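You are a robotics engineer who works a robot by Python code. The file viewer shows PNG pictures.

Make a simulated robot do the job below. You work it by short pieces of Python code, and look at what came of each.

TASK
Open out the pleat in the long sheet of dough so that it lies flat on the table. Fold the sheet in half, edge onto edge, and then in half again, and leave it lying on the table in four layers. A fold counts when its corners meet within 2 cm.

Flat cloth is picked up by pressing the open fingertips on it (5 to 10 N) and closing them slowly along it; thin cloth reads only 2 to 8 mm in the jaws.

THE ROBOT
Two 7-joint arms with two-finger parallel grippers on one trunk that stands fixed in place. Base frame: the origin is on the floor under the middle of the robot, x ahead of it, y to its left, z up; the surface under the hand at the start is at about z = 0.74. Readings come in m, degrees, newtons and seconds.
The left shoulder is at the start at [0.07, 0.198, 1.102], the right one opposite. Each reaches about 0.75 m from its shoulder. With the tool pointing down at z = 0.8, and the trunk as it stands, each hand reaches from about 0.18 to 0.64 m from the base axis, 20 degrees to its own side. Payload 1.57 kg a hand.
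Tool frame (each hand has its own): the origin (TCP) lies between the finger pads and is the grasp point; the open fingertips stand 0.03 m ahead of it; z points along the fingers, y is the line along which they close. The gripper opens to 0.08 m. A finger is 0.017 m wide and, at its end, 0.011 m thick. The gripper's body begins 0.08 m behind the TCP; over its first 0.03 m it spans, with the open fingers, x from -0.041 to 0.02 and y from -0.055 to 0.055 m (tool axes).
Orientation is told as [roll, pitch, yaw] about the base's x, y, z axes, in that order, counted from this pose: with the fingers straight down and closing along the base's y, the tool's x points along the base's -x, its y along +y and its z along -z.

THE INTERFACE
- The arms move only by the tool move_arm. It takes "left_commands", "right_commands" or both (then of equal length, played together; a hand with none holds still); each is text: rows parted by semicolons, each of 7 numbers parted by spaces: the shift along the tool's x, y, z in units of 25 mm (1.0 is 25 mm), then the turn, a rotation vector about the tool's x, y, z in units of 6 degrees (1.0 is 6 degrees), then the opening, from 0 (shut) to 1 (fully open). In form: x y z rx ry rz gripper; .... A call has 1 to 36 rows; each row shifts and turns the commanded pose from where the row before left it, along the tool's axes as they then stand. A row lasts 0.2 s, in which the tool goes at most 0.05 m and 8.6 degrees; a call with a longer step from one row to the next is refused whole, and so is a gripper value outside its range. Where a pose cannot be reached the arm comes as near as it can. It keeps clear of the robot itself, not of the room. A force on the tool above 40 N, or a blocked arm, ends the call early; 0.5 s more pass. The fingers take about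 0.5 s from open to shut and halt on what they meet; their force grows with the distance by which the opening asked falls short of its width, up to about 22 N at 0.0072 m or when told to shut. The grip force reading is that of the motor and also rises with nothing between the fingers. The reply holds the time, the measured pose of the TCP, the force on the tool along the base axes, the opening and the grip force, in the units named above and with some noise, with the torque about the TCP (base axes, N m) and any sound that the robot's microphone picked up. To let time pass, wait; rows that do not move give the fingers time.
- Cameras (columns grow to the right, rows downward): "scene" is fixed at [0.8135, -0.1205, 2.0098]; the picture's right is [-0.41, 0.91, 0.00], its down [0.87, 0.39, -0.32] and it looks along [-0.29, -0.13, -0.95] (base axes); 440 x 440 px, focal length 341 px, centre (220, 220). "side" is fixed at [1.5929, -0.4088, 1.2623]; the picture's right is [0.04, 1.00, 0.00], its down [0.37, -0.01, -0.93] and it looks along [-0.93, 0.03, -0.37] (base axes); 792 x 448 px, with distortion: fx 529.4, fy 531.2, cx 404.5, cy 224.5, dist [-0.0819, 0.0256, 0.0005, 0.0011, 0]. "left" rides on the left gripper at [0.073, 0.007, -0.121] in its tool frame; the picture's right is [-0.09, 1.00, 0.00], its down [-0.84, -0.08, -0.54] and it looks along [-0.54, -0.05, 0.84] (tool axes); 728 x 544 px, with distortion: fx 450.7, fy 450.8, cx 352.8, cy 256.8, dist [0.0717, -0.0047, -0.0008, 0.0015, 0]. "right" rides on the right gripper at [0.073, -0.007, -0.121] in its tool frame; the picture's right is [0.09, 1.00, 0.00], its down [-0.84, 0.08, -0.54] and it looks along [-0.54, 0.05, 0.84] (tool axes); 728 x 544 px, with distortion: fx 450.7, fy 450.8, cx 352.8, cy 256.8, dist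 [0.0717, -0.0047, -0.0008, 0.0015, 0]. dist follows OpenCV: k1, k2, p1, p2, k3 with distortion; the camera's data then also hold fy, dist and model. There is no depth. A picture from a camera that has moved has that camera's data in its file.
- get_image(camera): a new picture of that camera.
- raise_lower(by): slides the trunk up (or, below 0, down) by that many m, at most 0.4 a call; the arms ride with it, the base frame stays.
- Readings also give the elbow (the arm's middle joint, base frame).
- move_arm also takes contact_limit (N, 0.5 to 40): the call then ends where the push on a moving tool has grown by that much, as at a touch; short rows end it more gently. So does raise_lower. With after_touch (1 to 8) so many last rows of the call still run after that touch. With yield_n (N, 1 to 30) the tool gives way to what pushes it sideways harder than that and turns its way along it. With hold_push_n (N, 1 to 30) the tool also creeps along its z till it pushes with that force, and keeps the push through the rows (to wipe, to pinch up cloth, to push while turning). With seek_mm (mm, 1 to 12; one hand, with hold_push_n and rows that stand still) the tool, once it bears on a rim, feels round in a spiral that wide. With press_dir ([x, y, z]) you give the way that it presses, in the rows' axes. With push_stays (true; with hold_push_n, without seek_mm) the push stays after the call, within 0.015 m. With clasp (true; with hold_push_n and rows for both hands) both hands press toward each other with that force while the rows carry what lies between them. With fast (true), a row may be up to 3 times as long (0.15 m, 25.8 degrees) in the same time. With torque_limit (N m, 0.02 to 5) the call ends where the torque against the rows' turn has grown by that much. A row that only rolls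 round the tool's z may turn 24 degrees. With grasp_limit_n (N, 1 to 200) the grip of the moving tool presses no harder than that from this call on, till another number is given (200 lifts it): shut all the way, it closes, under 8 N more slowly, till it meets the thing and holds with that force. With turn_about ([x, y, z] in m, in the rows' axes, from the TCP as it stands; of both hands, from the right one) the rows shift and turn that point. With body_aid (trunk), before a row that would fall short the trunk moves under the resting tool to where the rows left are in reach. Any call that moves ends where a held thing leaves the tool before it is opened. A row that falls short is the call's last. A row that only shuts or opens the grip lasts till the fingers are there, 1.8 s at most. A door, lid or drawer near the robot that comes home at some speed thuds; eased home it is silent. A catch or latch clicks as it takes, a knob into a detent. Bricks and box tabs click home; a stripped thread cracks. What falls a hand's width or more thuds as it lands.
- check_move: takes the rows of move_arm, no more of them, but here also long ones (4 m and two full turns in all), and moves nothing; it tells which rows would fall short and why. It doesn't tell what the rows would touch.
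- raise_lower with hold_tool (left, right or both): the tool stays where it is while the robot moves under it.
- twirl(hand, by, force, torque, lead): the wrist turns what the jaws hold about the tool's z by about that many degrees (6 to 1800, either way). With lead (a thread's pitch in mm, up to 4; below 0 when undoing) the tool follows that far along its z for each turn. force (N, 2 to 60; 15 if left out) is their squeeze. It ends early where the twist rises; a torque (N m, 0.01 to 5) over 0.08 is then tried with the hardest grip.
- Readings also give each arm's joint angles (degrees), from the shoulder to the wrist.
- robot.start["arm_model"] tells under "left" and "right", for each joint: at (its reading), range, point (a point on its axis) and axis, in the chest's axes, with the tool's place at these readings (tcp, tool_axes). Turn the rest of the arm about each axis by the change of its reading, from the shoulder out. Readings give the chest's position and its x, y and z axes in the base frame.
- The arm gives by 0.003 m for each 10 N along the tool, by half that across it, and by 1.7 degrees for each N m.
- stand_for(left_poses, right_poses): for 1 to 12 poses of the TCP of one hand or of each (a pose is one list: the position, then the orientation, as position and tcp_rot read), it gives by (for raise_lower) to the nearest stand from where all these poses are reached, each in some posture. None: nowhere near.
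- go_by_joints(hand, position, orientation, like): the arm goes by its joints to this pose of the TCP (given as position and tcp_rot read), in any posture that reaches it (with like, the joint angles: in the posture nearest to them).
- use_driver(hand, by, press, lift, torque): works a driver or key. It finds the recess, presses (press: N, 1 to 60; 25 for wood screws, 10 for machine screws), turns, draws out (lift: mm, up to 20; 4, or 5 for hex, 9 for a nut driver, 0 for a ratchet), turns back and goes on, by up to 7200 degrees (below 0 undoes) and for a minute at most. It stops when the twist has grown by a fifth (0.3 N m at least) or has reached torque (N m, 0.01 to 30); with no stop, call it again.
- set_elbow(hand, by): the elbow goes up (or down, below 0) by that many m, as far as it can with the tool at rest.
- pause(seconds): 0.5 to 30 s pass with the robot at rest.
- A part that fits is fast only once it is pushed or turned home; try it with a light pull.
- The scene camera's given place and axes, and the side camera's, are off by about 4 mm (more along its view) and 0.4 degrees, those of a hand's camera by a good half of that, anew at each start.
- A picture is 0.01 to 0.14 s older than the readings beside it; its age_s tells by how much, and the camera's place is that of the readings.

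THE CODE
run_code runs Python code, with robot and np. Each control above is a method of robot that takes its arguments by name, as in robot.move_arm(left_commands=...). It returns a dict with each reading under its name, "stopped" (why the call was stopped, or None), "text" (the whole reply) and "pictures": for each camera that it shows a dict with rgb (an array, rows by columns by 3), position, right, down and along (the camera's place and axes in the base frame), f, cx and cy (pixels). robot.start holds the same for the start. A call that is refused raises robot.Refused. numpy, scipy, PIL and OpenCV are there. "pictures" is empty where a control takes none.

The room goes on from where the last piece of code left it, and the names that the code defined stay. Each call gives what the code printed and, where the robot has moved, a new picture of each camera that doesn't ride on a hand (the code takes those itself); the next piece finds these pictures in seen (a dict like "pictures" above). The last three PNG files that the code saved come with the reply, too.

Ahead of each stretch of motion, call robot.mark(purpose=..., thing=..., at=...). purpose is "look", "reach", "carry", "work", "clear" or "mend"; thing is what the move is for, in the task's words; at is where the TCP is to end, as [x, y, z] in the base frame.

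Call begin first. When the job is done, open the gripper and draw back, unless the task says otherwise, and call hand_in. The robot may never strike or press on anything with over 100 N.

Request:
begin()

```text
The code runs in /workdir/runs/start0.
time_s: 0.0
left_position: [0.5205, 0.1671, 1.1399]
left_tcp_rot: [0.0, 0.1, 0.3]
left_ft_force: [0.4, 0.4, -0.4]
left_moment: [0.0, -0.02, -0.01]
left_width: 0.0798
left_gripper_force: 0.0
left_joint angles: [119.9, 25.6, -87.3, 64.0, 108.8, -115.2, 43.4]
left_elbow: [0.2737, 0.2817, 1.2214]
right_position: [0.4235, -0.2362, 1.0648]
right_tcp_rot: [0.1, 0.1, 0.1]
right_ft_force: [-0.1, -0.7, -0.3]
right_moment: [-0.01, 0.03, 0.04]
right_width: 0.0801
right_gripper_force: 0.1
right_joint angles: [106.5, 58.1, -78.9, 87.1, -81.9, 115.3, -148.4]
right_elbow: [0.2159, -0.3953, 1.1515]
trunk travel left (down, up): [-0.675, 0.265]
chest position: [0.0024, -0.0013, 1.1014]
chest axes: [[1.0, 0.0004, -0.0029], [-0.0004, 1.0, 0.0005], [0.0029, -0.0005, 1.0]]
at 0 s; pictures: scene, side
```

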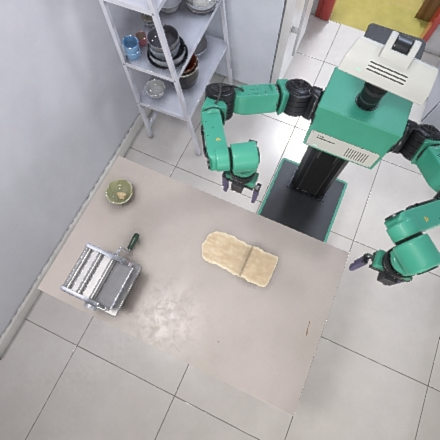

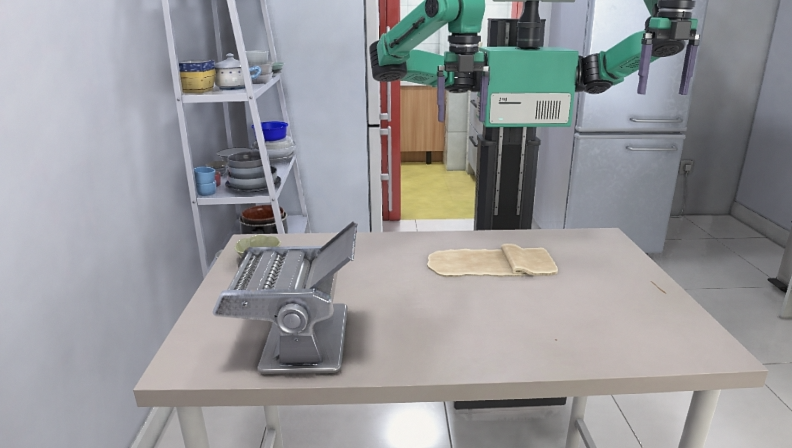

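```python
import numpy as np, cv2
from PIL import Image
print(robot.start.keys())
P={}
for c in ['scene','side','left','right']:
    r=robot.get_image(camera=c)
    p=r['pictures'][c]; P[c]=p
    print(c,{k:v for k,v in p.items() if k!='rgb'})
def crop(p,x0,y0,x1,y1,s,name):
    im=cv2.resize(p['rgb'][y0:y1,x0:x1],None,fx=s,fy=s,interpolation=cv2.INTER_CUBIC)
    Image.fromarray(im).save(name); return im
a=crop(P['scene'],190,215,295,300,9,'a.png')
b=crop(P['side'],415,230,570,290,7,'b.png')
Image.fromarray(np.hstack([P['left']['rgb'],P['right']['rgb']])).save('c.png')
```

```text
dict_keys(['stopped', 'text', 'time_s', 'left_position', 'left_tcp_rot', 'left_ft_force', 'left_moment', 'left_width', 'left_gripper_force', 'left_joint angles', 'left_elbow', 'right_position', 'right_tcp_rot', 'right_ft_force', 'right_moment', 'right_width', 'right_gripper_force', 'right_joint angles', 'right_elbow', 'trunk travel left (down, up)', 'chest position', 'chest axes', 'pictures', 'arm_model'])
scene {'position': array([ 0.8135, -0.1205,  2.0098]), 'right': array([-0.4094,  0.9123,  0.    ]), 'down': array([ 0.8657,  0.3885, -0.3155]), 'along': array([-0.2878, -0.1292, -0.9489]), 'f': 341.0, 'cx': 220.0, 'cy': 220.0, 'age_s': 0.068}
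side {'position': array([ 1.5929, -0.4088,  1.2623]), 'right': array([0.0372, 0.9993, 0.    ]), 'down': array([ 0.3702, -0.0138, -0.9288]), 'along': array([-0.9282,  0.0345, -0.3705]), 'f': 529.4, 'cx': 404.5, 'cy': 224.5, 'fy': 531.2, 'dist': array([-0.0819,  0.0256,  0.0005,  0.0011,  0.    ]), 'model': 'radial', 'age_s': 0.106}
left {'position': array([0.4485, 0.173 , 1.2621]), 'right': array([0.0881, 0.9961, 0.0017]), 'down': array([ 0.8379, -0.0751,  0.5406]), 'along': array([ 0.5386, -0.0462, -0.8413]), 'f': 450.7, 'cx': 352.8, 'cy': 256.8, 'fy': 450.8, 'dist': array([ 0.0717, -0.0047, -0.0008,  0.0015,  0.    ]), 'model': 'radial', 'age_s': 0.03}
right {'position': array([ 0.3486, -0.2436,  1.1837]), 'right': array([-9.180e-02,  9.958e-01,  4.000e-04]), 'down': array([0.8379, 0.077 , 0.5404]), 'along': array([ 0.538 ,  0.0499, -0.8414]), 'f': 450.7, 'cx': 352.8, 'cy': 256.8, 'fy': 450.8, 'dist': array([ 0.0717, -0.0047, -0.0008,  0.0015,  0.    ]), 'model': 'radial', 'age_s': 0.047}
at 0 s; pictures: a.png, b.png, c.png
```

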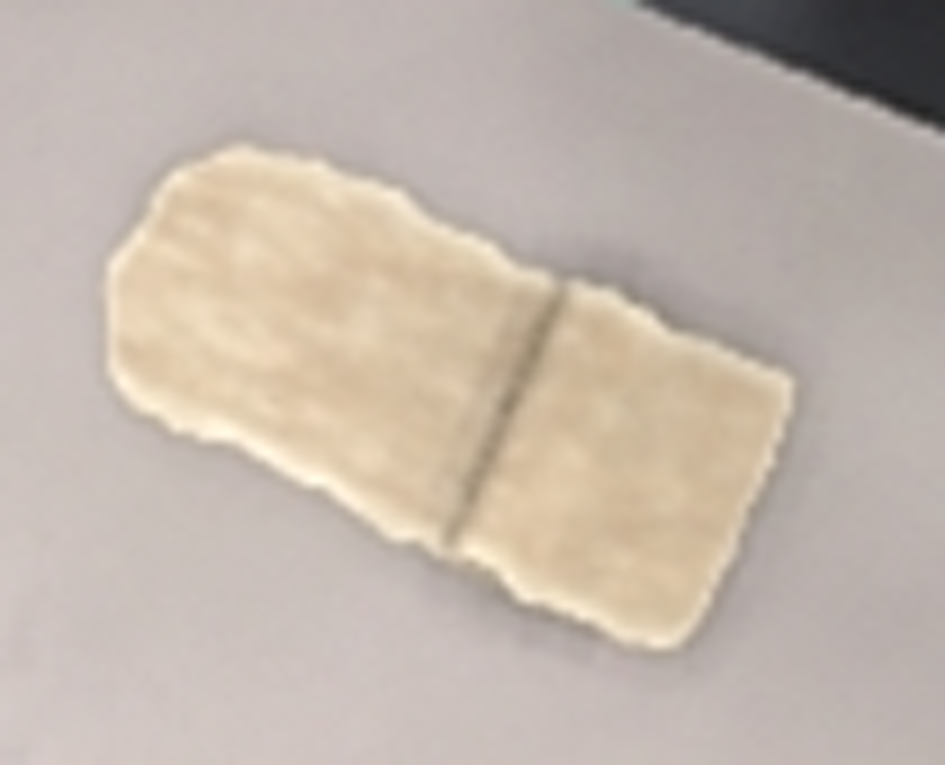

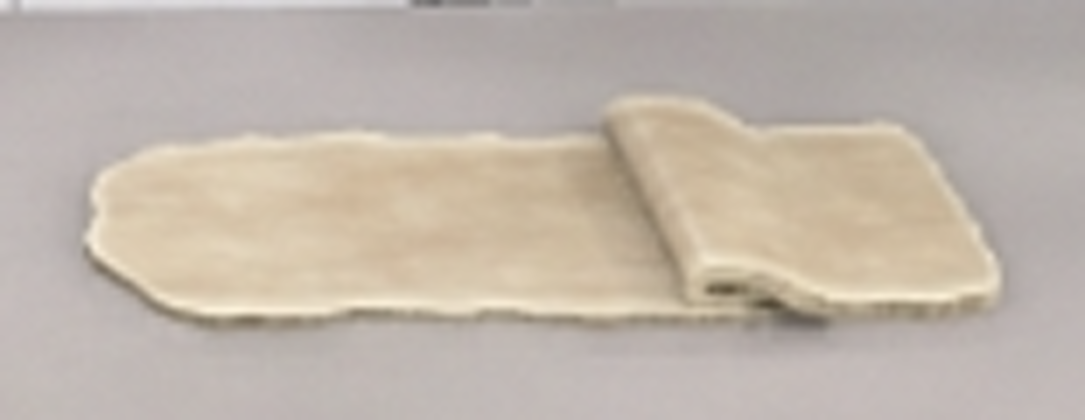

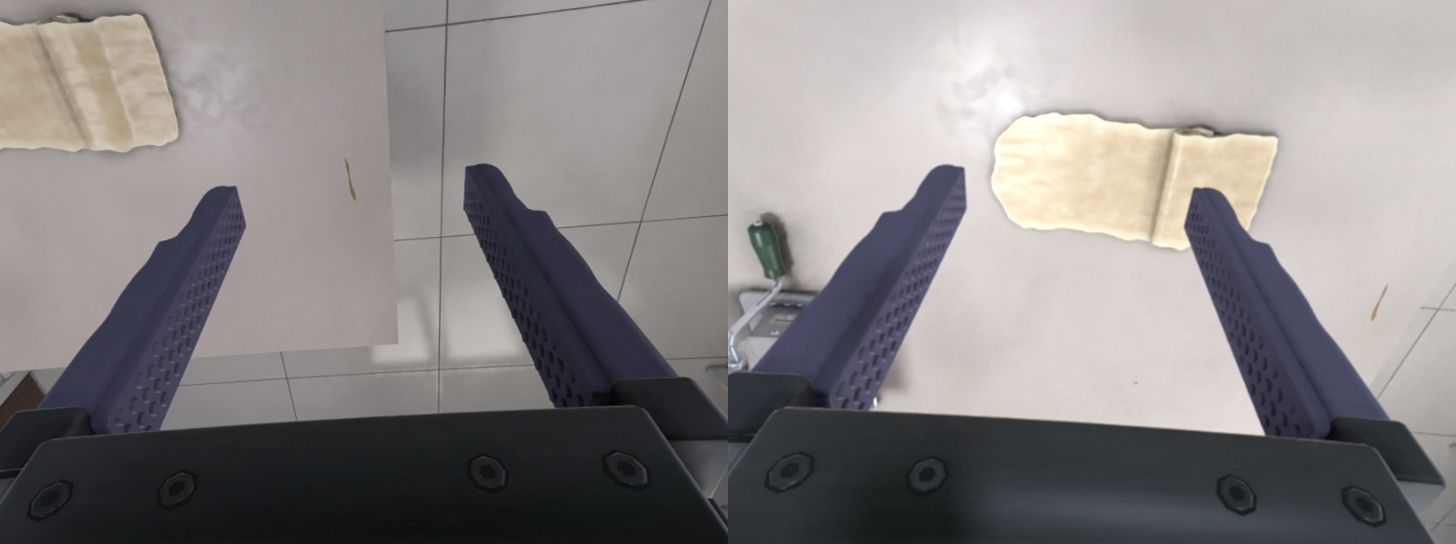

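```python
def proj(p,X):
    X=np.asarray(X,float); d=X-p['position']
    z=d@p['along']; x=d@p['right']/z; y=d@p['down']/z
    if 'dist' in p:
        k1,k2,p1,p2,k3=p['dist']; r2=x*x+y*y; f=1+k1*r2+k2*r2**2+k3*r2**3
        x,y=x*f+2*p1*x*y+p2*(r2+2*x*x), y*f+p1*(r2+2*y*y)+2*p2*x*y
    return np.stack([p['cx']+p['f']*x,p['cy']+p.get('fy',p['f'])*y],-1)
def ray(p,uv):
    K=np.array([[p['f'],0,p['cx']],[0,p.get('fy',p['f']),p['cy']],[0,0,1.]])
    xy=cv2.undistortPoints(np.array([[uv]],float),K,np.array(p.get('dist',np.zeros(5)),float))[0,0]
    d=xy[0]*p['right']+xy[1]*p['down']+p['along']; return d/np.linalg.norm(d)
def onz(p,uv,z):
    d=ray(p,uv); return p['position']+d*(z-p['position'][2])/d[2]
def tri(obs):
    A=np.zeros((3,3));b=np.zeros(3)
    for p,uv in obs:
        d=ray(p,uv);M=np.eye(3)-np.outer(d,d);A+=M;b+=M@p['position']
    X=np.linalg.solve(A,b); return X,[np.round(proj(p,X)-uv,1) for p,uv in obs]
def rect(p,z=0.743,x0=0.30,x1=0.58,y0=-0.42,y1=0.16,s=2000,grid=True):
    ys=np.arange(y0,y1,1/s); xs=np.arange(x0,x1,1/s)
    Y,X=np.meshgrid(ys,xs)
    uv=proj(p,np.stack([X,Y,np.full_like(X,z)],-1)).astype(np.float32)
    im=cv2.remap(p['rgb'],uv[...,0],uv[...,1],cv2.INTER_CUBIC)
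    if grid:
        ov=im.copy()
        for y in np.arange(np.ceil(y0/0.05)*0.05,y1,0.05):
            u=int(round((y-y0)*s)); cv2.line(ov,(u,0),(u,im.shape[0]),(0,0,255),1); cv2.putText(im,'%.2f'%y,(u+2,12),0,0.45,(0,0,160),1);cv2.putText(ov,'%.2f'%y,(u+2,12),0,0.45,(0,0,160),1)
        for x in np.arange(np.ceil(x0/0.05)*0.05,x1,0.05):
            v=int(round((x-x0)*s)); cv2.line(ov,(0,v),(im.shape[1],v),(0,0,255),1); cv2.putText(im,'%.2f'%x,(2,v-2),0,0.45,(0,0,160),1);cv2.putText(ov,'%.2f'%x,(2,v-2),0,0.45,(0,0,160),1)
        im=cv2.addWeighted(im,0.7,ov,0.3,0)
    return im
def save(im,n): Image.fromarray(im).save(n)
save(np.vstack([rect(P['scene']),rect(P['side'])]),'a.png')
save(np.vstack([rect(P['left']),rect(P['right'])]),'b.png')
a=crop(P['left'],0,0,200,170,4,'t.png'); b=crop(P['right'],400,100,600,270,4,'t.png')
save(np.hstack([a,b]),'c.png')
print(robot.start['arm_model'])
```

```text
{'left': {'at': [119.93, 25.61, -87.32, 64.0, 108.82, -115.22, 43.43], 'range': [[-66.0, 170.0], [-23.0, 147.0], [-147.0, 147.0], [2.0, 144.0], [-164.0, 164.0], [-115.0, 115.0], [-172.0, 172.0]], 'point': [[0.0668, 0.1341, 0.0004], [0.0668, 0.1989, 0.0004], [0.1252, 0.2313, 0.0343], [0.2714, 0.2819, 0.1205], [0.3466, 0.2471, 0.1678], [0.5133, 0.1687, 0.2512], [0.5135, 0.1687, 0.1962]], 'axis': [[0.0, -1.0, 0.0005], [-0.5014, 0.0004, 0.8652], [-0.7802, -0.4325, -0.452], [0.5184, -0.0426, -0.8541], [-0.6567, 0.6199, -0.4295], [-0.6857, -0.7279, -0.0021], [-0.0043, 0.0011, 1.0]], 'slides': [False, False, False, False, False, False, False], 'tcp': [0.5142, 0.1685, 0.0412], 'tool_axes': [[-1.0, -0.0024, -0.0043], [-0.0024, 1.0, -0.0011], [0.0043, -0.0011, -1.0]]}, 'right': {'at': [106.46, 58.13, -78.88, 87.13, -81.91, 115.25, -148.36], 'range': [[-66.0, 170.0], [-23.0, 147.0], [-147.0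, 147.0], [2.0, 144.0], [-164.0, 164.0], [-115.0, 115.0], [-172.0, 172.0]], 'point': [[0.0668, -0.133, 0.0006], [0.0668, -0.1978, 0.0006], [0.1047, -0.2615, 0.012], [0.2138, -0.3956, 0.0502], [0.2969, -0.3765, 0.0931], [0.4156, -0.2355, 0.1763], [0.4159, -0.2356, 0.1213]], 'axis': [[0.0, -1.0, 0.0005], [0.2861, -0.0005, -0.9582], [0.506, -0.8492, 0.1515], [-0.4377, -0.1014, 0.8934], [0.7677, 0.4751, 0.4301], [-0.525, 0.8511, -0.0031], [0.0049, -0.0006, -1.0]], 'slides': [False, False, False, False, False, False, False], 'tcp': [0.4166, -0.2356, -0.0337], 'tool_axes': [[-1.0, -0.0006, -0.0049], [-0.0006, 1.0, -0.0006], [0.0049, -0.0006, -1.0]]}}
at 0 s; pictures: b.png, t.png, c.png
```

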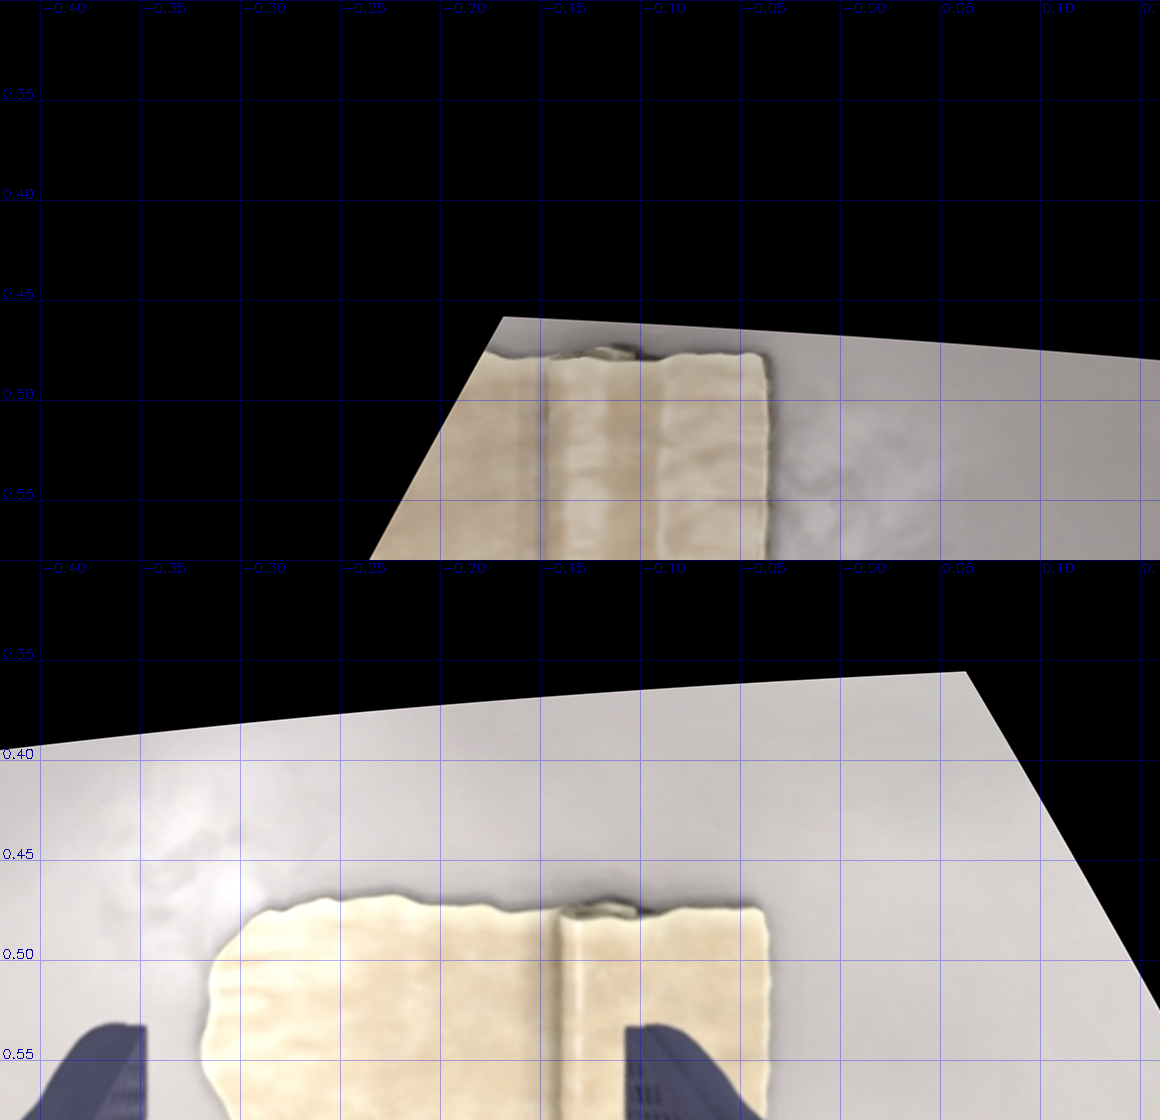

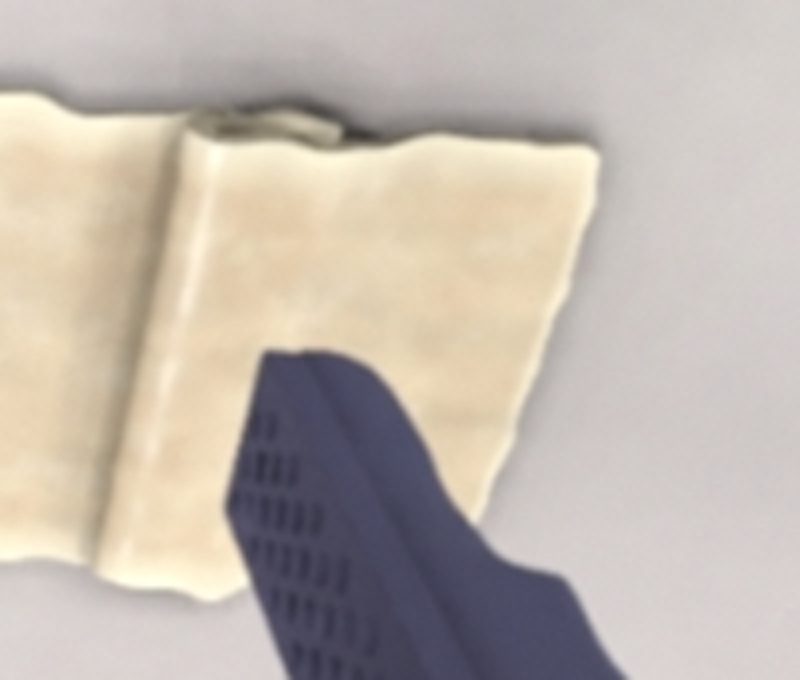

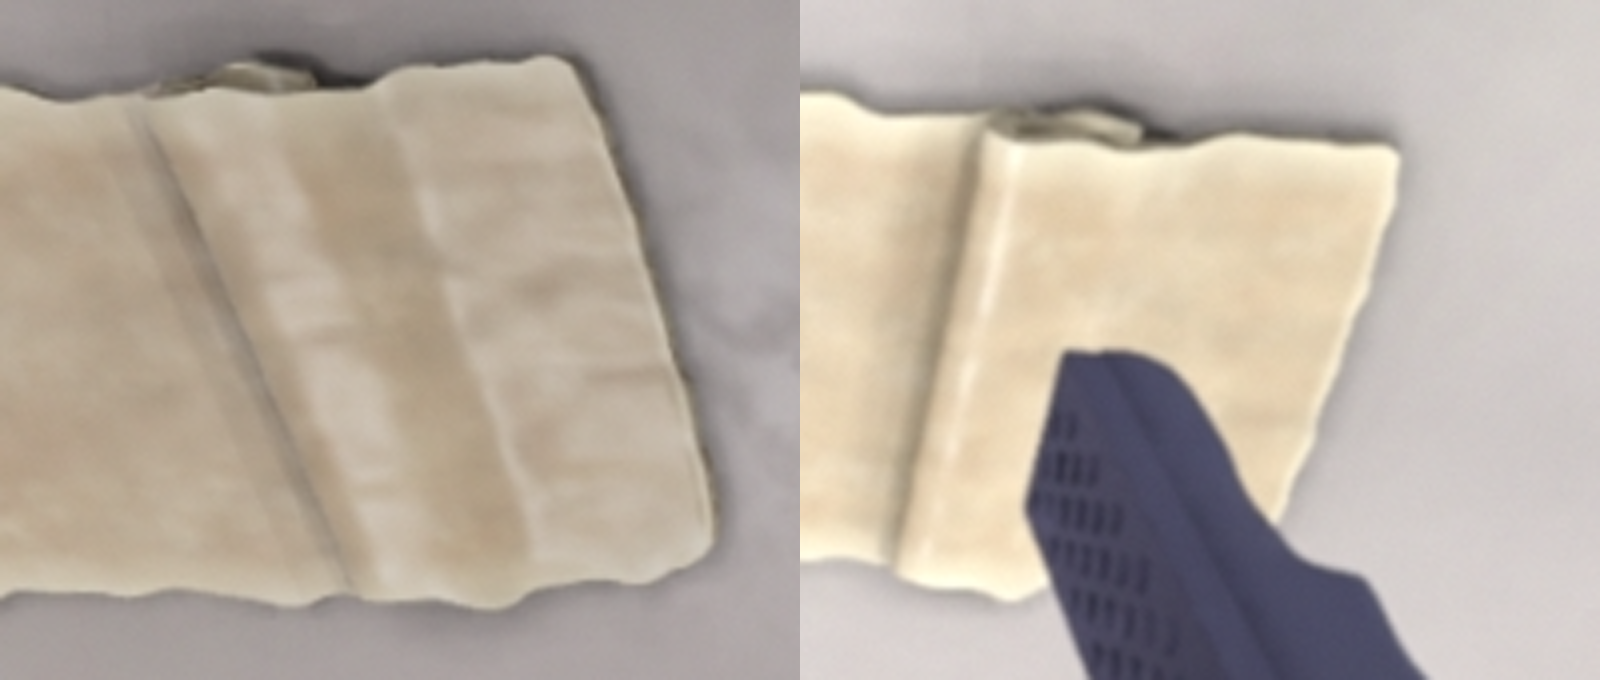

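```python
def crop(p,x0,y0,x1,y1,s):
    return cv2.resize(p['rgb'][y0:y1,x0:x1],None,fx=s,fy=s,interpolation=cv2.INTER_CUBIC)
W=dict(x0=0.43,x1=0.67,y0=-0.42,y1=0.16)
save(np.vstack([rect(P['scene'],**W),rect(P['side'],**W)]),'a.png')
save(np.vstack([rect(P['left'],**W),rect(P['right'],**W)]),'b.png')
print(tri([(P['left'],(568/4,58/4)),(P['right'],(400+597/4,100+149/4)),(P['scene'],(190+795/9-.5,215+378/9-.5)),(P['side'],(415+903/7-.5,230+125/7-.5))]))
print(tri([(P['left'],(568/4,58/4)),(P['right'],(400+597/4,100+149/4))]))
print(tri([(P['left'],(354,199)),(P['right'],(1373-728,319))]))
print(tri([(P['left'],(346,158)),(P['right'],(1387-728,284))]))
for uv in [(124,156),(347,253),(293,415),(39,288)]: print(onz(P['scene'],uv,0.74))
save(crop(P['side'],490,235,570,285,14),'c.png')
```

```text
(array([ 0.47441917, -0.03799726,  0.75029931]), [array([-2.9, -3.1]), array([4.1, 2.1]), array([-0.9, -0.4]), array([0.7, 1.2])])
(array([ 0.47628364, -0.03905128,  0.74216817]), [array([-0. , -1.5]), array([-0.7,  1.3])])
(array([0.69447065, 0.15408001, 0.73844649]), [array([ 0.3, -1.7]), array([-0.7,  1.5])])
(array([0.64152441, 0.1487747 , 0.73595021]), [array([ 0.2, -1.1]), array([-0.5,  0.9])])
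[ 0.33534271 -0.77553441  0.74      ]
[0.3513139  0.20124164 0.74      ]
[0.94798397 0.20362334 0.74      ]
[ 0.94168091 -0.79312665  0.74      ]
at 0 s; pictures: a.png, b.png, c.png
```

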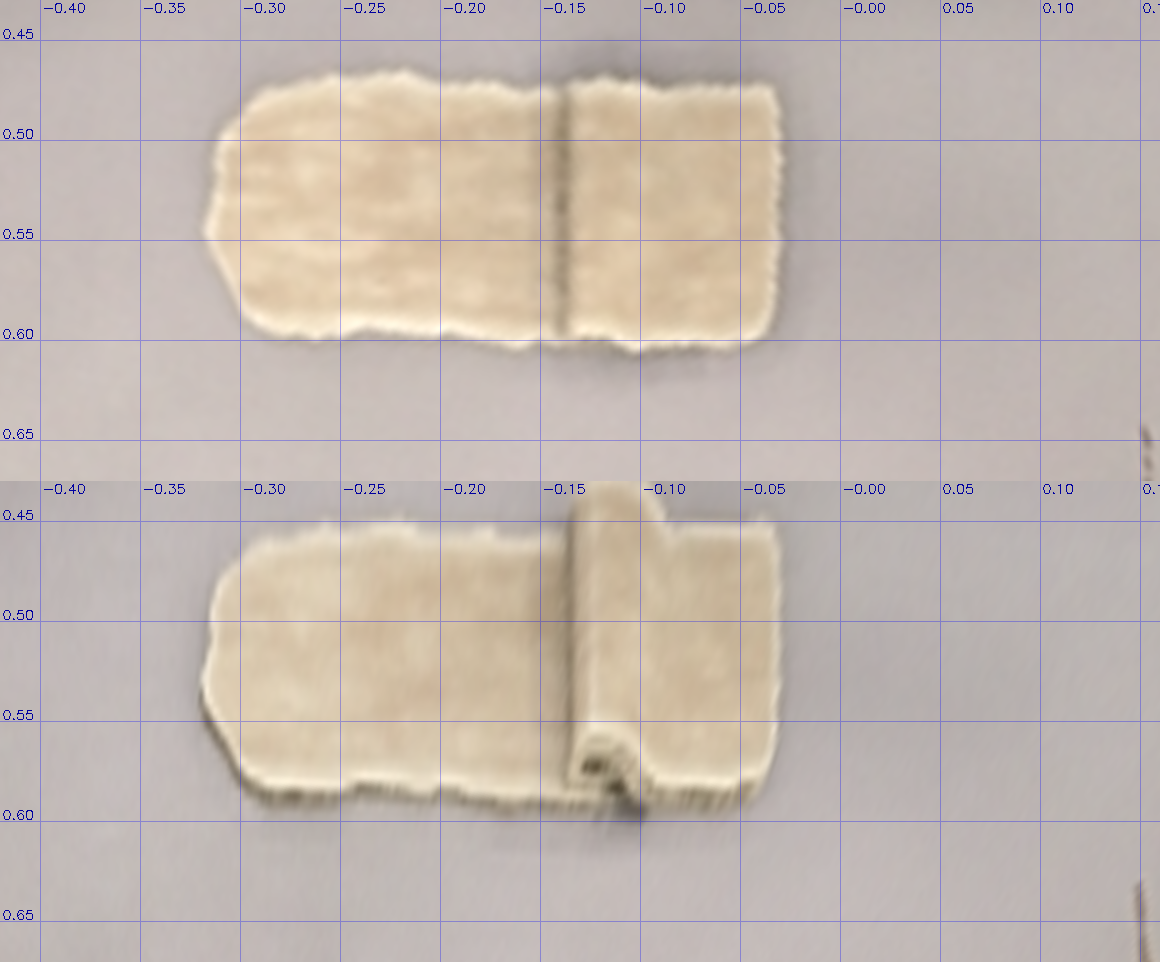

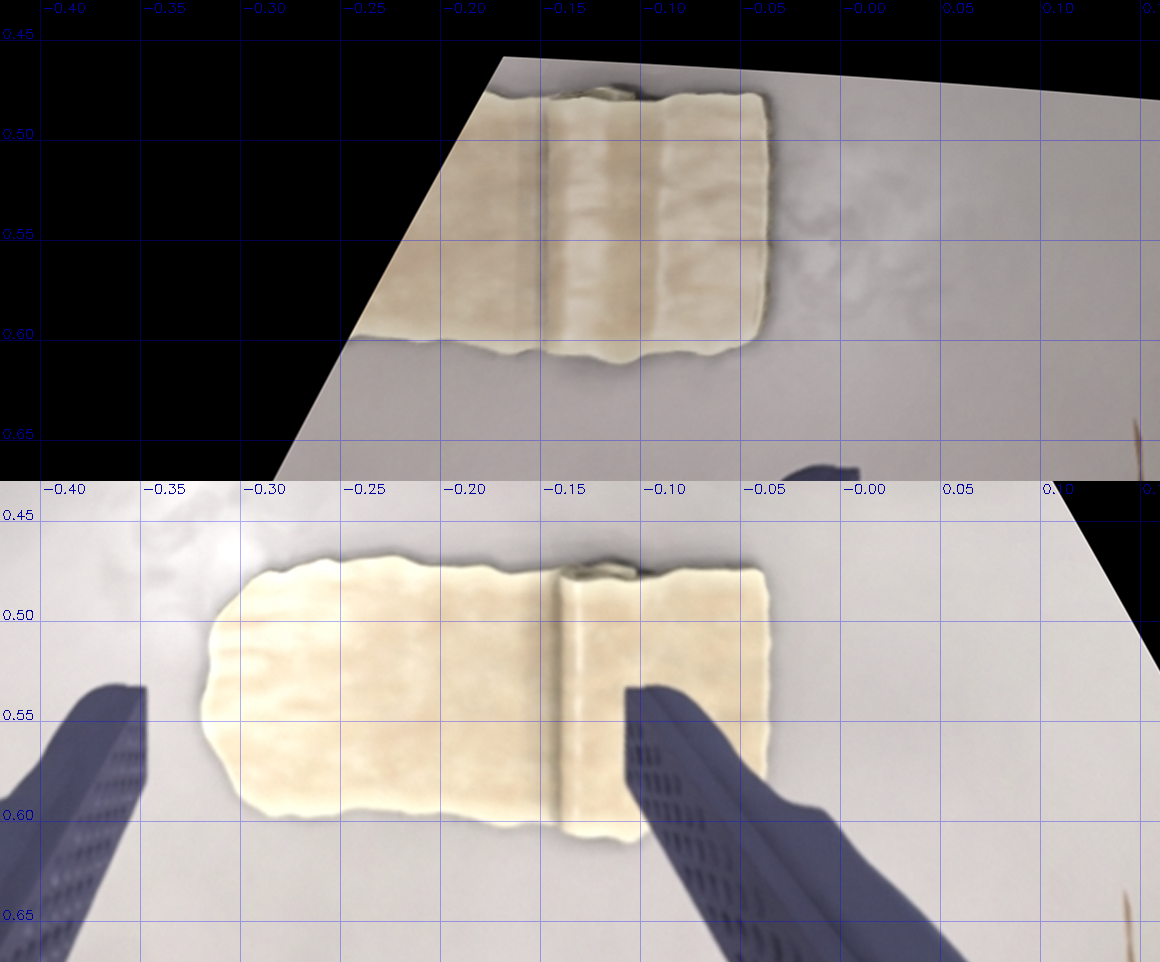

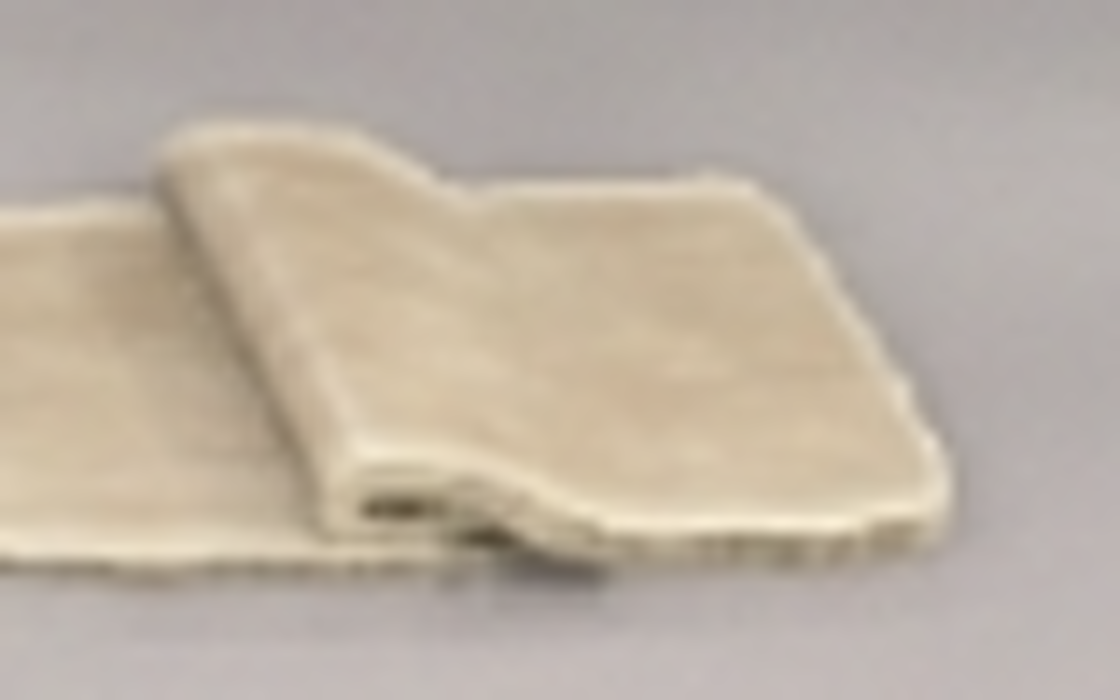

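```python
from scipy.spatial.transform import Rotation as Rot, Slerp
R0=np.diag([-1.,1,-1])
def Rof(rpy): return Rot.from_euler('xyz',rpy,degrees=True).as_matrix()@R0
S=dict(robot.start)
def upd(r):
    global S
    S.update({k:v for k,v in r.items() if k!='pictures'}); return r
def cur(h='right'): return np.array(S[h+'_position'],float),Rof(S[h+'_tcp_rot'])
def rows_for(wps,h='right',start=None):
    p,R=cur(h) if start is None else start
    out=[]
    for q,rpy,g in wps:
        Q=Rof(rpy); q=np.array(q,float)
        d=R.T@(q-p)/0.025; w=np.degrees(Rot.from_matrix(R.T@Q).as_rotvec())/6
        out.append(' '.join('%.4f'%v for v in [*d,*w,g])); p,R=q,Q
    return '; '.join(out)
def show(r,h='right'):
    print('t',r['time_s'],'stop',r['stopped'],'pos',r[h+'_position'],'rot',r[h+'_tcp_rot'],'F',r[h+'_ft_force'],'M',r[h+'_moment'],'w',r[h+'_width'],'gf',r[h+'_gripper_force'],'J',r[h+'_joint angles'],'chest',r.get('chest position'))
wps=[([0.537,-0.06,0.81],[0,0,0],0.4),([0.537,-0.06,0.77],[0,0,0],0.4),([0.537,-0.02,0.83],[0,0,0],0),([0.537,0.03,0.775],[0,0,0],0),([0.537,0.045,0.77],[0,0,0],0),
([0.537,-0.05,0.88],[10,0,0],0),([0.537,-0.14,0.91],[20,0,0],0),([0.537,-0.32,0.78],[45,0,0],0),([0.537,-0.15,0.77],[0,0,0],0)]
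print(robot.check_move(right_commands=rows_for(wps))['text'])
print(robot.stand_for(right_poses=[[*w[0],*w[1]] for w in wps])['text'])
```

```text
right hand would fall short: row 8, 9 (row 8: joint 7 at its end (1 is at the shoulder); short by 0.153 m and 17.0 degrees; another posture of the arm reaches the last pose; with body_aid the robot looks for a place from which the rows are in reach)
by: None
at 0 s; pictures: scene, side
```

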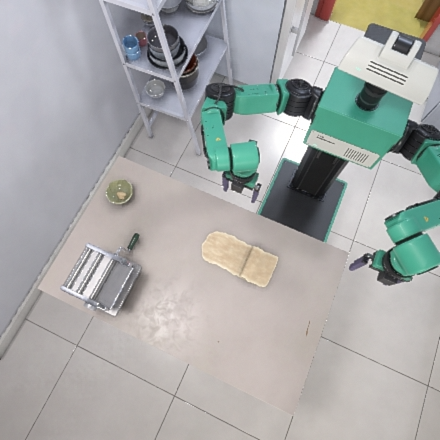

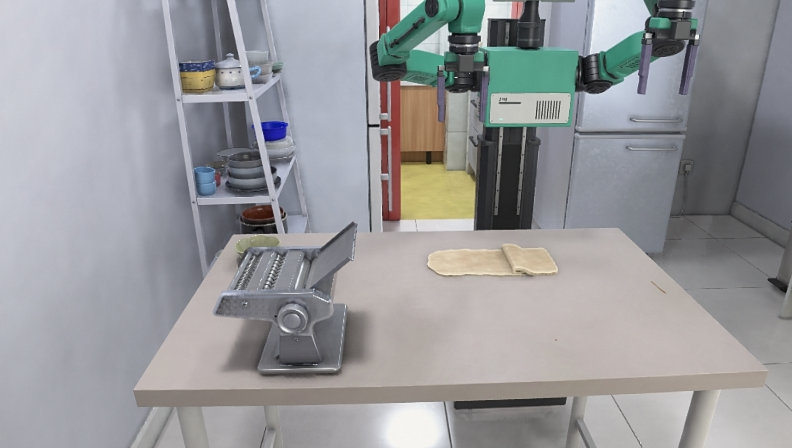

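```python
from scipy.optimize import least_squares
AM=robot.start['arm_model']
def fk(q,h='right',chest=None):
    m=AM[h]; T=np.eye(4); pts=[]
    for i in range(7):
        a=np.array(m['axis'][i]); a/=np.linalg.norm(a); p=np.array(m['point'][i])
        pts.append((T@np.r_[p,1])[:3])
        R=Rot.from_rotvec(a*np.radians(q[i]-m['at'][i])).as_matrix()
        M=np.eye(4);M[:3,:3]=R;M[:3,3]=p-R@p; T=T@M
    c=np.array(S['chest position'] if chest is None else chest); C=np.array(S['chest axes']).T
    return c+C@(T@np.r_[m['tcp'],1])[:3], C@T[:3,:3]@np.array(m['tool_axes']).T,[c+C@x for x in pts]
def ik(p,rpy,q0,h='right',chest=None):
    R=Rof(rpy); rg=np.array(AM[h]['range']); q0=np.clip(q0,rg[:,0]+.01,rg[:,1]-.01)
    def f(q):
        a,B,_=fk(q,h,chest); return np.r_[(a-p)*1000,np.degrees(Rot.from_matrix(B@R.T).as_rotvec())*3,(q-q0)*0.02]
    s=least_squares(f,q0,bounds=(rg[:,0],rg[:,1])); return s.x,np.linalg.norm(s.fun[:3]),np.linalg.norm(s.fun[3:6])/3
np.set_printoptions(precision=4,suppress=True,linewidth=160)
for dz in [0,-0.06,-0.12]:
    ch=np.array(S['chest position'])+[0,0,dz]; q=np.array(S['right_joint angles']); print('dz',dz)
    for w in wps[:7]+[([0.537,-0.31,0.78],[0,0,0]),([0.537,-0.31,0.78],[15,0,0]),([0.537,-0.31,0.78],[30,0,0]),([0.537,-0.32,0.78],[40,0,0])]:
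        q,e,er=ik(np.array(w[0]),w[1],q,chest=ch); print(w[0],w[1],q.round(0),round(e,1),round(er,1))
for roll in [0,15,25,35]:
    w=wps[:6]+[([0.537,-0.14,0.89],[roll/2,0,0],0),([0.537,-0.315,0.78],[roll,0,0],0)]
    print(roll,robot.check_move(right_commands=rows_for(w))['text'])
```

```text
dz 0
[0.537, -0.06, 0.81] [0, 0, 0] [  80.   15.  -89.   47.  -95.   82. -148.] 0.0 0.0
[0.537, -0.06, 0.77] [0, 0, 0] [  76.   13.  -90.   42.  -97.   78. -150.] 0.0 0.0
[0.537, -0.02, 0.83] [0, 0, 0] [  83.    7.  -89.   41.  -95.   85. -146.] 0.0 0.0
[0.537, 0.03, 0.775] [0, 0, 0] [  77.  -11.  -90.   15.  -97.   78. -153.] 0.0 0.0
[0.537, 0.045, 0.77] [0, 0, 0] [  76.  -20.  -83.    2. -102.   77. -158.] 1.4 0.6
[0.537, -0.05, 0.88] [10, 0, 0] [  80.   20.  -76.   54.  -95.   88. -148.] 0.0 0.0
[0.537, -0.14, 0.91] [20, 0, 0] [  77.   38.  -69.   60.  -87.   90. -160.] 0.0 0.0
[0.537, -0.31, 0.78] [0, 0, 0] [  79.   46.  -94.   52.  -90.   74. -172.] 3.9 2.5
[0.537, -0.31, 0.78] [15, 0, 0] [  67.   52.  -76.   56.  -90.   74. -172.] 14.2 9.5
[0.537, -0.31, 0.78] [30, 0, 0] [  53.   53.  -55.   57.  -90.   77. -172.] 24.7 16.5
[0.537, -0.32, 0.78] [40, 0, 0] [  44.   52.  -40.   56.  -90.   79. -172.] 33.4 21.9
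dz -0.06
[0.537, -0.06, 0.81] [0, 0, 0] [  87.   16.  -88.   50.  -93.   89. -146.] 0.0 0.0
[0.537, -0.06, 0.77] [0, 0, 0] [  83.   16.  -89.   48.  -95.   84. -147.] 0.0 0.0
[0.537, -0.02, 0.83] [0, 0, 0] [  89.    8.  -87.   43.  -93.   91. -145.] 0.0 0.0
[0.537, 0.03, 0.775] [0, 0, 0] [  83.   -5.  -89.   27.  -95.   85. -147.] 0.0 0.0
[0.537, 0.045, 0.77] [0, 0, 0] [  83.  -11.  -89.   19.  -95.   84. -150.] 0.0 0.0
[0.537, -0.05, 0.88] [10, 0, 0] [  90.   20.  -80.   53.  -88.   92. -147.] 0.0 0.0
[0.537, -0.14, 0.91] [20, 0, 0] [  87.   37.  -74.   58.  -81.   94. -158.] 0.0 0.0
[0.537, -0.31, 0.78] [0, 0, 0] [  85.   49.  -92.   55.  -90.   82. -172.] 2.5 1.6
[0.537, -0.31, 0.78] [15, 0, 0] [  72.   53.  -72.   58.  -90.   83. -172.] 11.9 7.7
[0.537, -0.31, 0.78] [30, 0, 0] [  57.   54.  -49.   58.  -90.   86. -172.] 21.5 13.7
[0.537, -0.32, 0.78] [40, 0, 0] [  48.   52.  -34.   57.  -90.   88. -172.] 29.5 18.4
dz -0.12
[0.537, -0.06, 0.81] [0, 0, 0] [  93.   16.  -86.   50.  -91.   95. -146.] 0.0 0.0
[0.537, -0.06, 0.77] [0, 0, 0] [  89.   17.  -88.   50.  -92.   91. -146.] 0.0 0.0
[0.537, -0.02, 0.83] [0, 0, 0] [  95.    7.  -86.   41.  -90.   97. -146.] 0.0 0.0
[0.537, 0.03, 0.775] [0, 0, 0] [  90.   -4.  -88.   30.  -92.   91. -146.] 0.0 0.0
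[0.537, 0.045, 0.77] [0, 0, 0] [  89.   -9.  -88.   23.  -92.   90. -148.] 0.0 0.0
[0.537, -0.05, 0.88] [10, 0, 0] [  96.   18.  -79.   48.  -85.   98. -148.] 0.0 0.0
[0.537, -0.14, 0.91] [20, 0, 0] [  95.   34.  -73.   52.  -80.  101. -158.] 0.0 0.0
[0.537, -0.31, 0.78] [0, 0, 0] [  91.   49.  -91.   56.  -90.   90. -172.] 2.3 1.4
[0.537, -0.31, 0.78] [15, 0, 0] [  78.   54.  -69.   57.  -90.   91. -172.] 10.6 6.5
[0.537, -0.31, 0.78] [30, 0, 0] [  62.   53.  -46.   57.  -90.   94. -172.] 18.8 11.3
[0.537, -0.32, 0.78] [40, 0, 0] [  53.   52.  -31.   55.  -90.   96. -172.] 26.1 15.2
0 right hand would fall short: row 8 (row 8: joint 7 at its end (1 is at the shoulder); short by 0.026 m and 0.0 degrees; another posture of the arm reaches the last pose; with body_aid the robot looks for a place from which the rows are in reach)
15 right hand would fall short: row 8 (row 8: joint 7 at its end (1 is at the shoulder); short by 0.081 m and 4.0 degrees; another posture of the arm reaches the last pose; with body_aid the robot looks for a place from which the rows are in reach)
25 right hand would fall short: row 8 (row 8: joint 7 at its end (1 is at the shoulder); short by 0.112 m and 7.0 degrees; another posture of the arm reaches the last pose; with body_aid the robot looks for a place from which the rows are in reach)
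35 right hand would fall short: row 8 (row 8: joint 7 at its end (1 is at the shoulder); short by 0.132 m and 11.0 degrees; another posture of the arm reaches the last pose; with body_aid the robot looks for a place from which the rows are in reach)
at 0 s; pictures: scene, side
```

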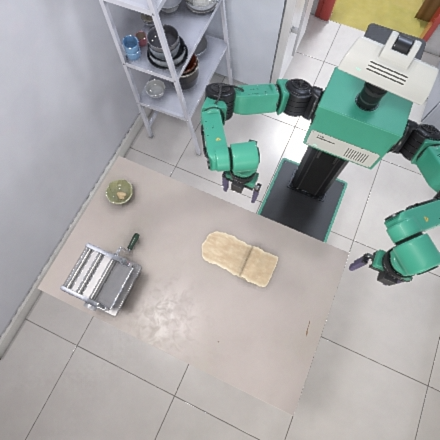

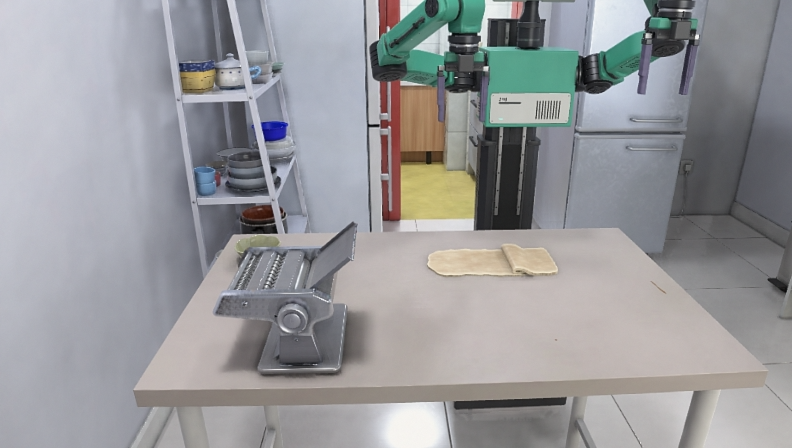

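```python
for dz in [0,-0.10]:
    ch=np.array(S['chest position'])+[0,0,dz]; q=np.array(S['right_joint angles']); q[6]+=180; print('dz',dz)
    for w in wps[:7]+[([0.537,-0.31,0.78],[0,0,0]),([0.537,-0.31,0.78],[15,0,0]),([0.537,-0.31,0.78],[30,0,0]),([0.537,-0.32,0.78],[40,0,0]),([0.537,-0.32,0.78],[50,0,0])]:
        q,e,er=ik(np.array(w[0]),[-w[1][0],0,-180],q,chest=ch); print(w[0],w[1],q.round(0),round(e,1),round(er,1),fk(q,chest=ch)[2][3].round(3))
print(Rof([-30,0,-180]))
```

```text
dz 0
[0.537, -0.06, 0.81] [0, 0, 0] [ 80.  15. -89.  47. -95.  82.  32.] 0.0 0.0 [ 0.314 -0.236  1.061]
[0.537, -0.06, 0.77] [0, 0, 0] [ 76.  13. -90.  42. -97.  78.  30.] 0.0 0.0 [ 0.312 -0.226  1.043]
[0.537, -0.02, 0.83] [0, 0, 0] [ 83.   7. -89.  41. -95.  85.  34.] 0.0 0.0 [ 0.319 -0.203  1.069]
[0.537, 0.03, 0.775] [0, 0, 0] [ 77. -11. -90.  15. -97.  78.  27.] 0.0 0.0 [ 0.303 -0.123  1.047]
[0.537, 0.045, 0.77] [0, 0, 0] [  76.  -20.  -83.    2. -102.   77.   22.] 1.4 0.5 [ 0.289 -0.089  1.05 ]
[0.537, -0.05, 0.88] [10, 0, 0] [ 80.  20. -76.  54. -95.  88.  32.] 0.0 0.0 [ 0.311 -0.261  1.068]
[0.537, -0.14, 0.91] [20, 0, 0] [ 77.  38. -69.  60. -87.  89.  20.] 0.0 0.0 [ 0.28  -0.331  1.065]
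[0.537, -0.31, 0.78] [0, 0, 0] [ 71.  44. -78.  48. -99.  80.   3.] 0.0 0.0 [ 0.259 -0.354  1.043]
[0.537, -0.31, 0.78] [15, 0, 0] [ 66.  44. -70.  38. -87.  81. -11.] 0.0 0.0 [ 0.254 -0.354  1.031]
[0.537, -0.31, 0.78] [30, 0, 0] [ 65.  36. -64.  15. -78.  87. -28.] 0.0 0.0 [ 0.271 -0.327  1.023]
[0.537, -0.32, 0.78] [40, 0, 0] [  73.   36. -147.   13.    9.   86.  -40.] 6.0 2.4 [ 0.265 -0.333  1.017]
[0.537, -0.32, 0.78] [50, 0, 0] [  70.   38. -147.   14.   18.   88.  -43.] 13.7 5.6 [ 0.257 -0.339  1.01 ]
dz -0.1
[0.537, -0.06, 0.81] [0, 0, 0] [ 91.  16. -87.  50. -92.  93.  34.] 0.0 0.0 [ 0.317 -0.243  1.006]
[0.537, -0.06, 0.77] [0, 0, 0] [ 87.  16. -88.  50. -93.  89.  34.] 0.0 0.0 [ 0.316 -0.243  0.988]
[0.537, -0.02, 0.83] [0, 0, 0] [ 93.   8. -86.  43. -91.  95.  35.] 0.0 0.0 [ 0.32  -0.206  1.016]
[0.537, 0.03, 0.775] [0, 0, 0] [ 88.  -4. -88.  29. -93.  89.  34.] 0.0 0.0 [ 0.316 -0.153  0.992]
[0.537, 0.045, 0.77] [0, 0, 0] [ 87.  -9. -88.  23. -93.  88.  32.] 0.0 0.0 [ 0.311 -0.131  0.99 ]
[0.537, -0.05, 0.88] [10, 0, 0] [ 94.  19. -79.  50. -86.  96.  32.] 0.0 0.0 [ 0.313 -0.255  1.024]
[0.537, -0.14, 0.91] [20, 0, 0] [ 92.  35. -74.  55. -80.  98.  22.] 0.0 0.0 [ 0.288 -0.322  1.018]
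[0.537, -0.31, 0.78] [0, 0, 0] [ 85.  48. -84.  54. -94.  90.   6.] 0.0 0.0 [ 0.256 -0.367  0.99 ]
[0.537, -0.31, 0.78] [15, 0, 0] [ 80.  50. -78.  46. -83.  90.  -4.] 0.0 0.0 [ 0.25  -0.372  0.977]
[0.537, -0.31, 0.78] [30, 0, 0] [ 75.  47. -72.  34. -72.  93. -15.] 0.0 0.0 [ 0.254 -0.364  0.962]
[0.537, -0.32, 0.78] [40, 0, 0] [ 76.  39. -71.  10. -67. 101. -28.] 0.0 0.0 [ 0.277 -0.334  0.959]
[0.537, -0.32, 0.78] [50, 0, 0] [  82.   39. -147.   13.   12.   99.  -36.] 4.4 1.7 [ 0.267 -0.345  0.949]
[[ 1.     0.    -0.   ]
 [ 0.    -0.866  0.5  ]
 [ 0.    -0.5   -0.866]]
at 0 s; pictures: none, as the robot has not moved
```

```python
def ease(n):
    t=np.arange(1,n+1)/n
    return 0.5*t+0.5*(0.5-0.5*np.cos(np.pi*t))
robot.mark(purpose='reach',thing='square end of the sheet of dough',at=[0.537,-0.058,0.772])
r=upd(robot.raise_lower(by=-0.10)); show(r); show(r,'left')
p0,_=cur(); p1=np.array([0.537,-0.058,0.815]); n=24
rot0=np.array(S['right_tcp_rot'])
w=[]
for i,s in enumerate(ease(n)):
    t=(i+1)/n
    w.append((p0+(p1-p0)*np.array([s,s,t**1.3]),rot0*(1-t)+np.array([0,0,-180])*t,1-0.58*min(1,t*1.3)))
cmd=rows_for(w)
c=robot.check_move(right_commands=cmd)['text']; print(c)
if 'short' not in c or 'no row' in c.lower():
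    r=upd(robot.move_arm(right_commands=cmd)); show(r)
```

```text
t 1.8 stop None pos [0.4226, -0.2369, 0.965] rot [0.2, 0.1, 0.1] F [1.0, 0.7, 0.9] M [0.0, 0.0, 0.04] w 0.0801 gf 0.0 J [106.5, 58.1, -78.8, 87.1, -81.9, 115.3, -148.4] chest [0.0029, -0.0013, 1.0026]
t 1.8 stop None pos [0.5203, 0.1675, 1.0394] rot [0.0, 0.1, 0.2] F [0.1, -0.5, -0.3] M [0.01, 0.01, -0.04] w 0.0798 gf 0.0 J [120.0, 25.5, -87.4, 63.9, 108.9, -115.3, 43.4] chest [0.0029, -0.0013, 1.0026]
every row is in reach
t 7.7 stop None pos [0.5372, -0.0577, 0.8154] rot [0.2, 0.0, -180.0] F [0.8, -0.1, 0.6] M [-0.04, -0.06, 0.0] w 0.034 gf 0.0 J [96.6, 16.5, -97.9, 51.7, -81.7, 89.3, 34.6] chest [0.0039, 0.0002, 1.0016]
at 8 s; pictures: scene, side
```

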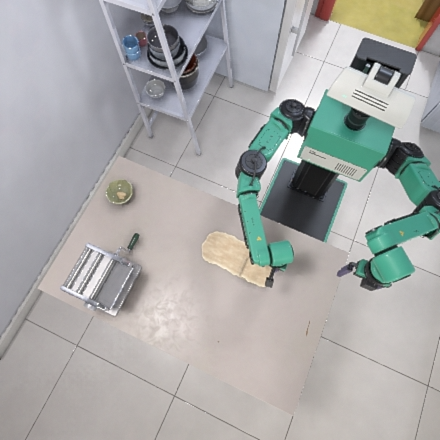

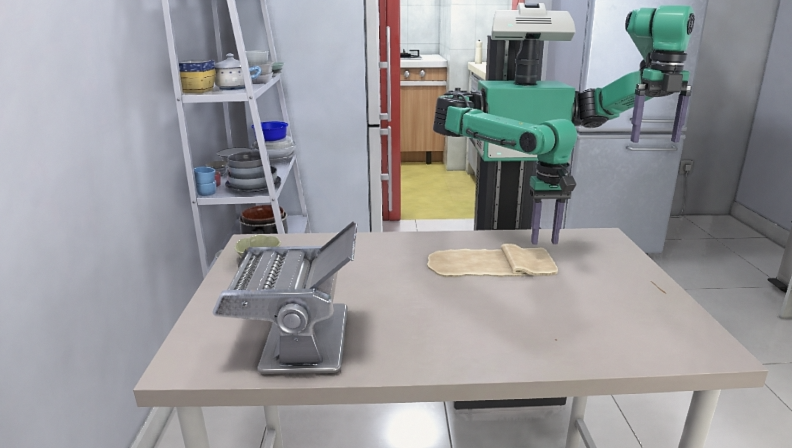

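```python
H=[]
def grab(cams=('scene','side','left','right')):
    d={c:robot.get_image(camera=c)['pictures'][c] for c in cams}; H.append(d); return d
Q=grab()
save(np.hstack([Q['left']['rgb'],Q['right']['rgb']]),'a.png')
W2=dict(x0=0.44,x1=0.63,y0=-0.22,y1=0.08,s=3000)
save(np.vstack([rect(Q['left'],**W2),rect(Q['right'],**W2)]),'b.png')
save(crop(Q['side'],470,200,610,290,8),'c.png')
```

```text
at 8 s; pictures: a.png, b.png, c.png
```

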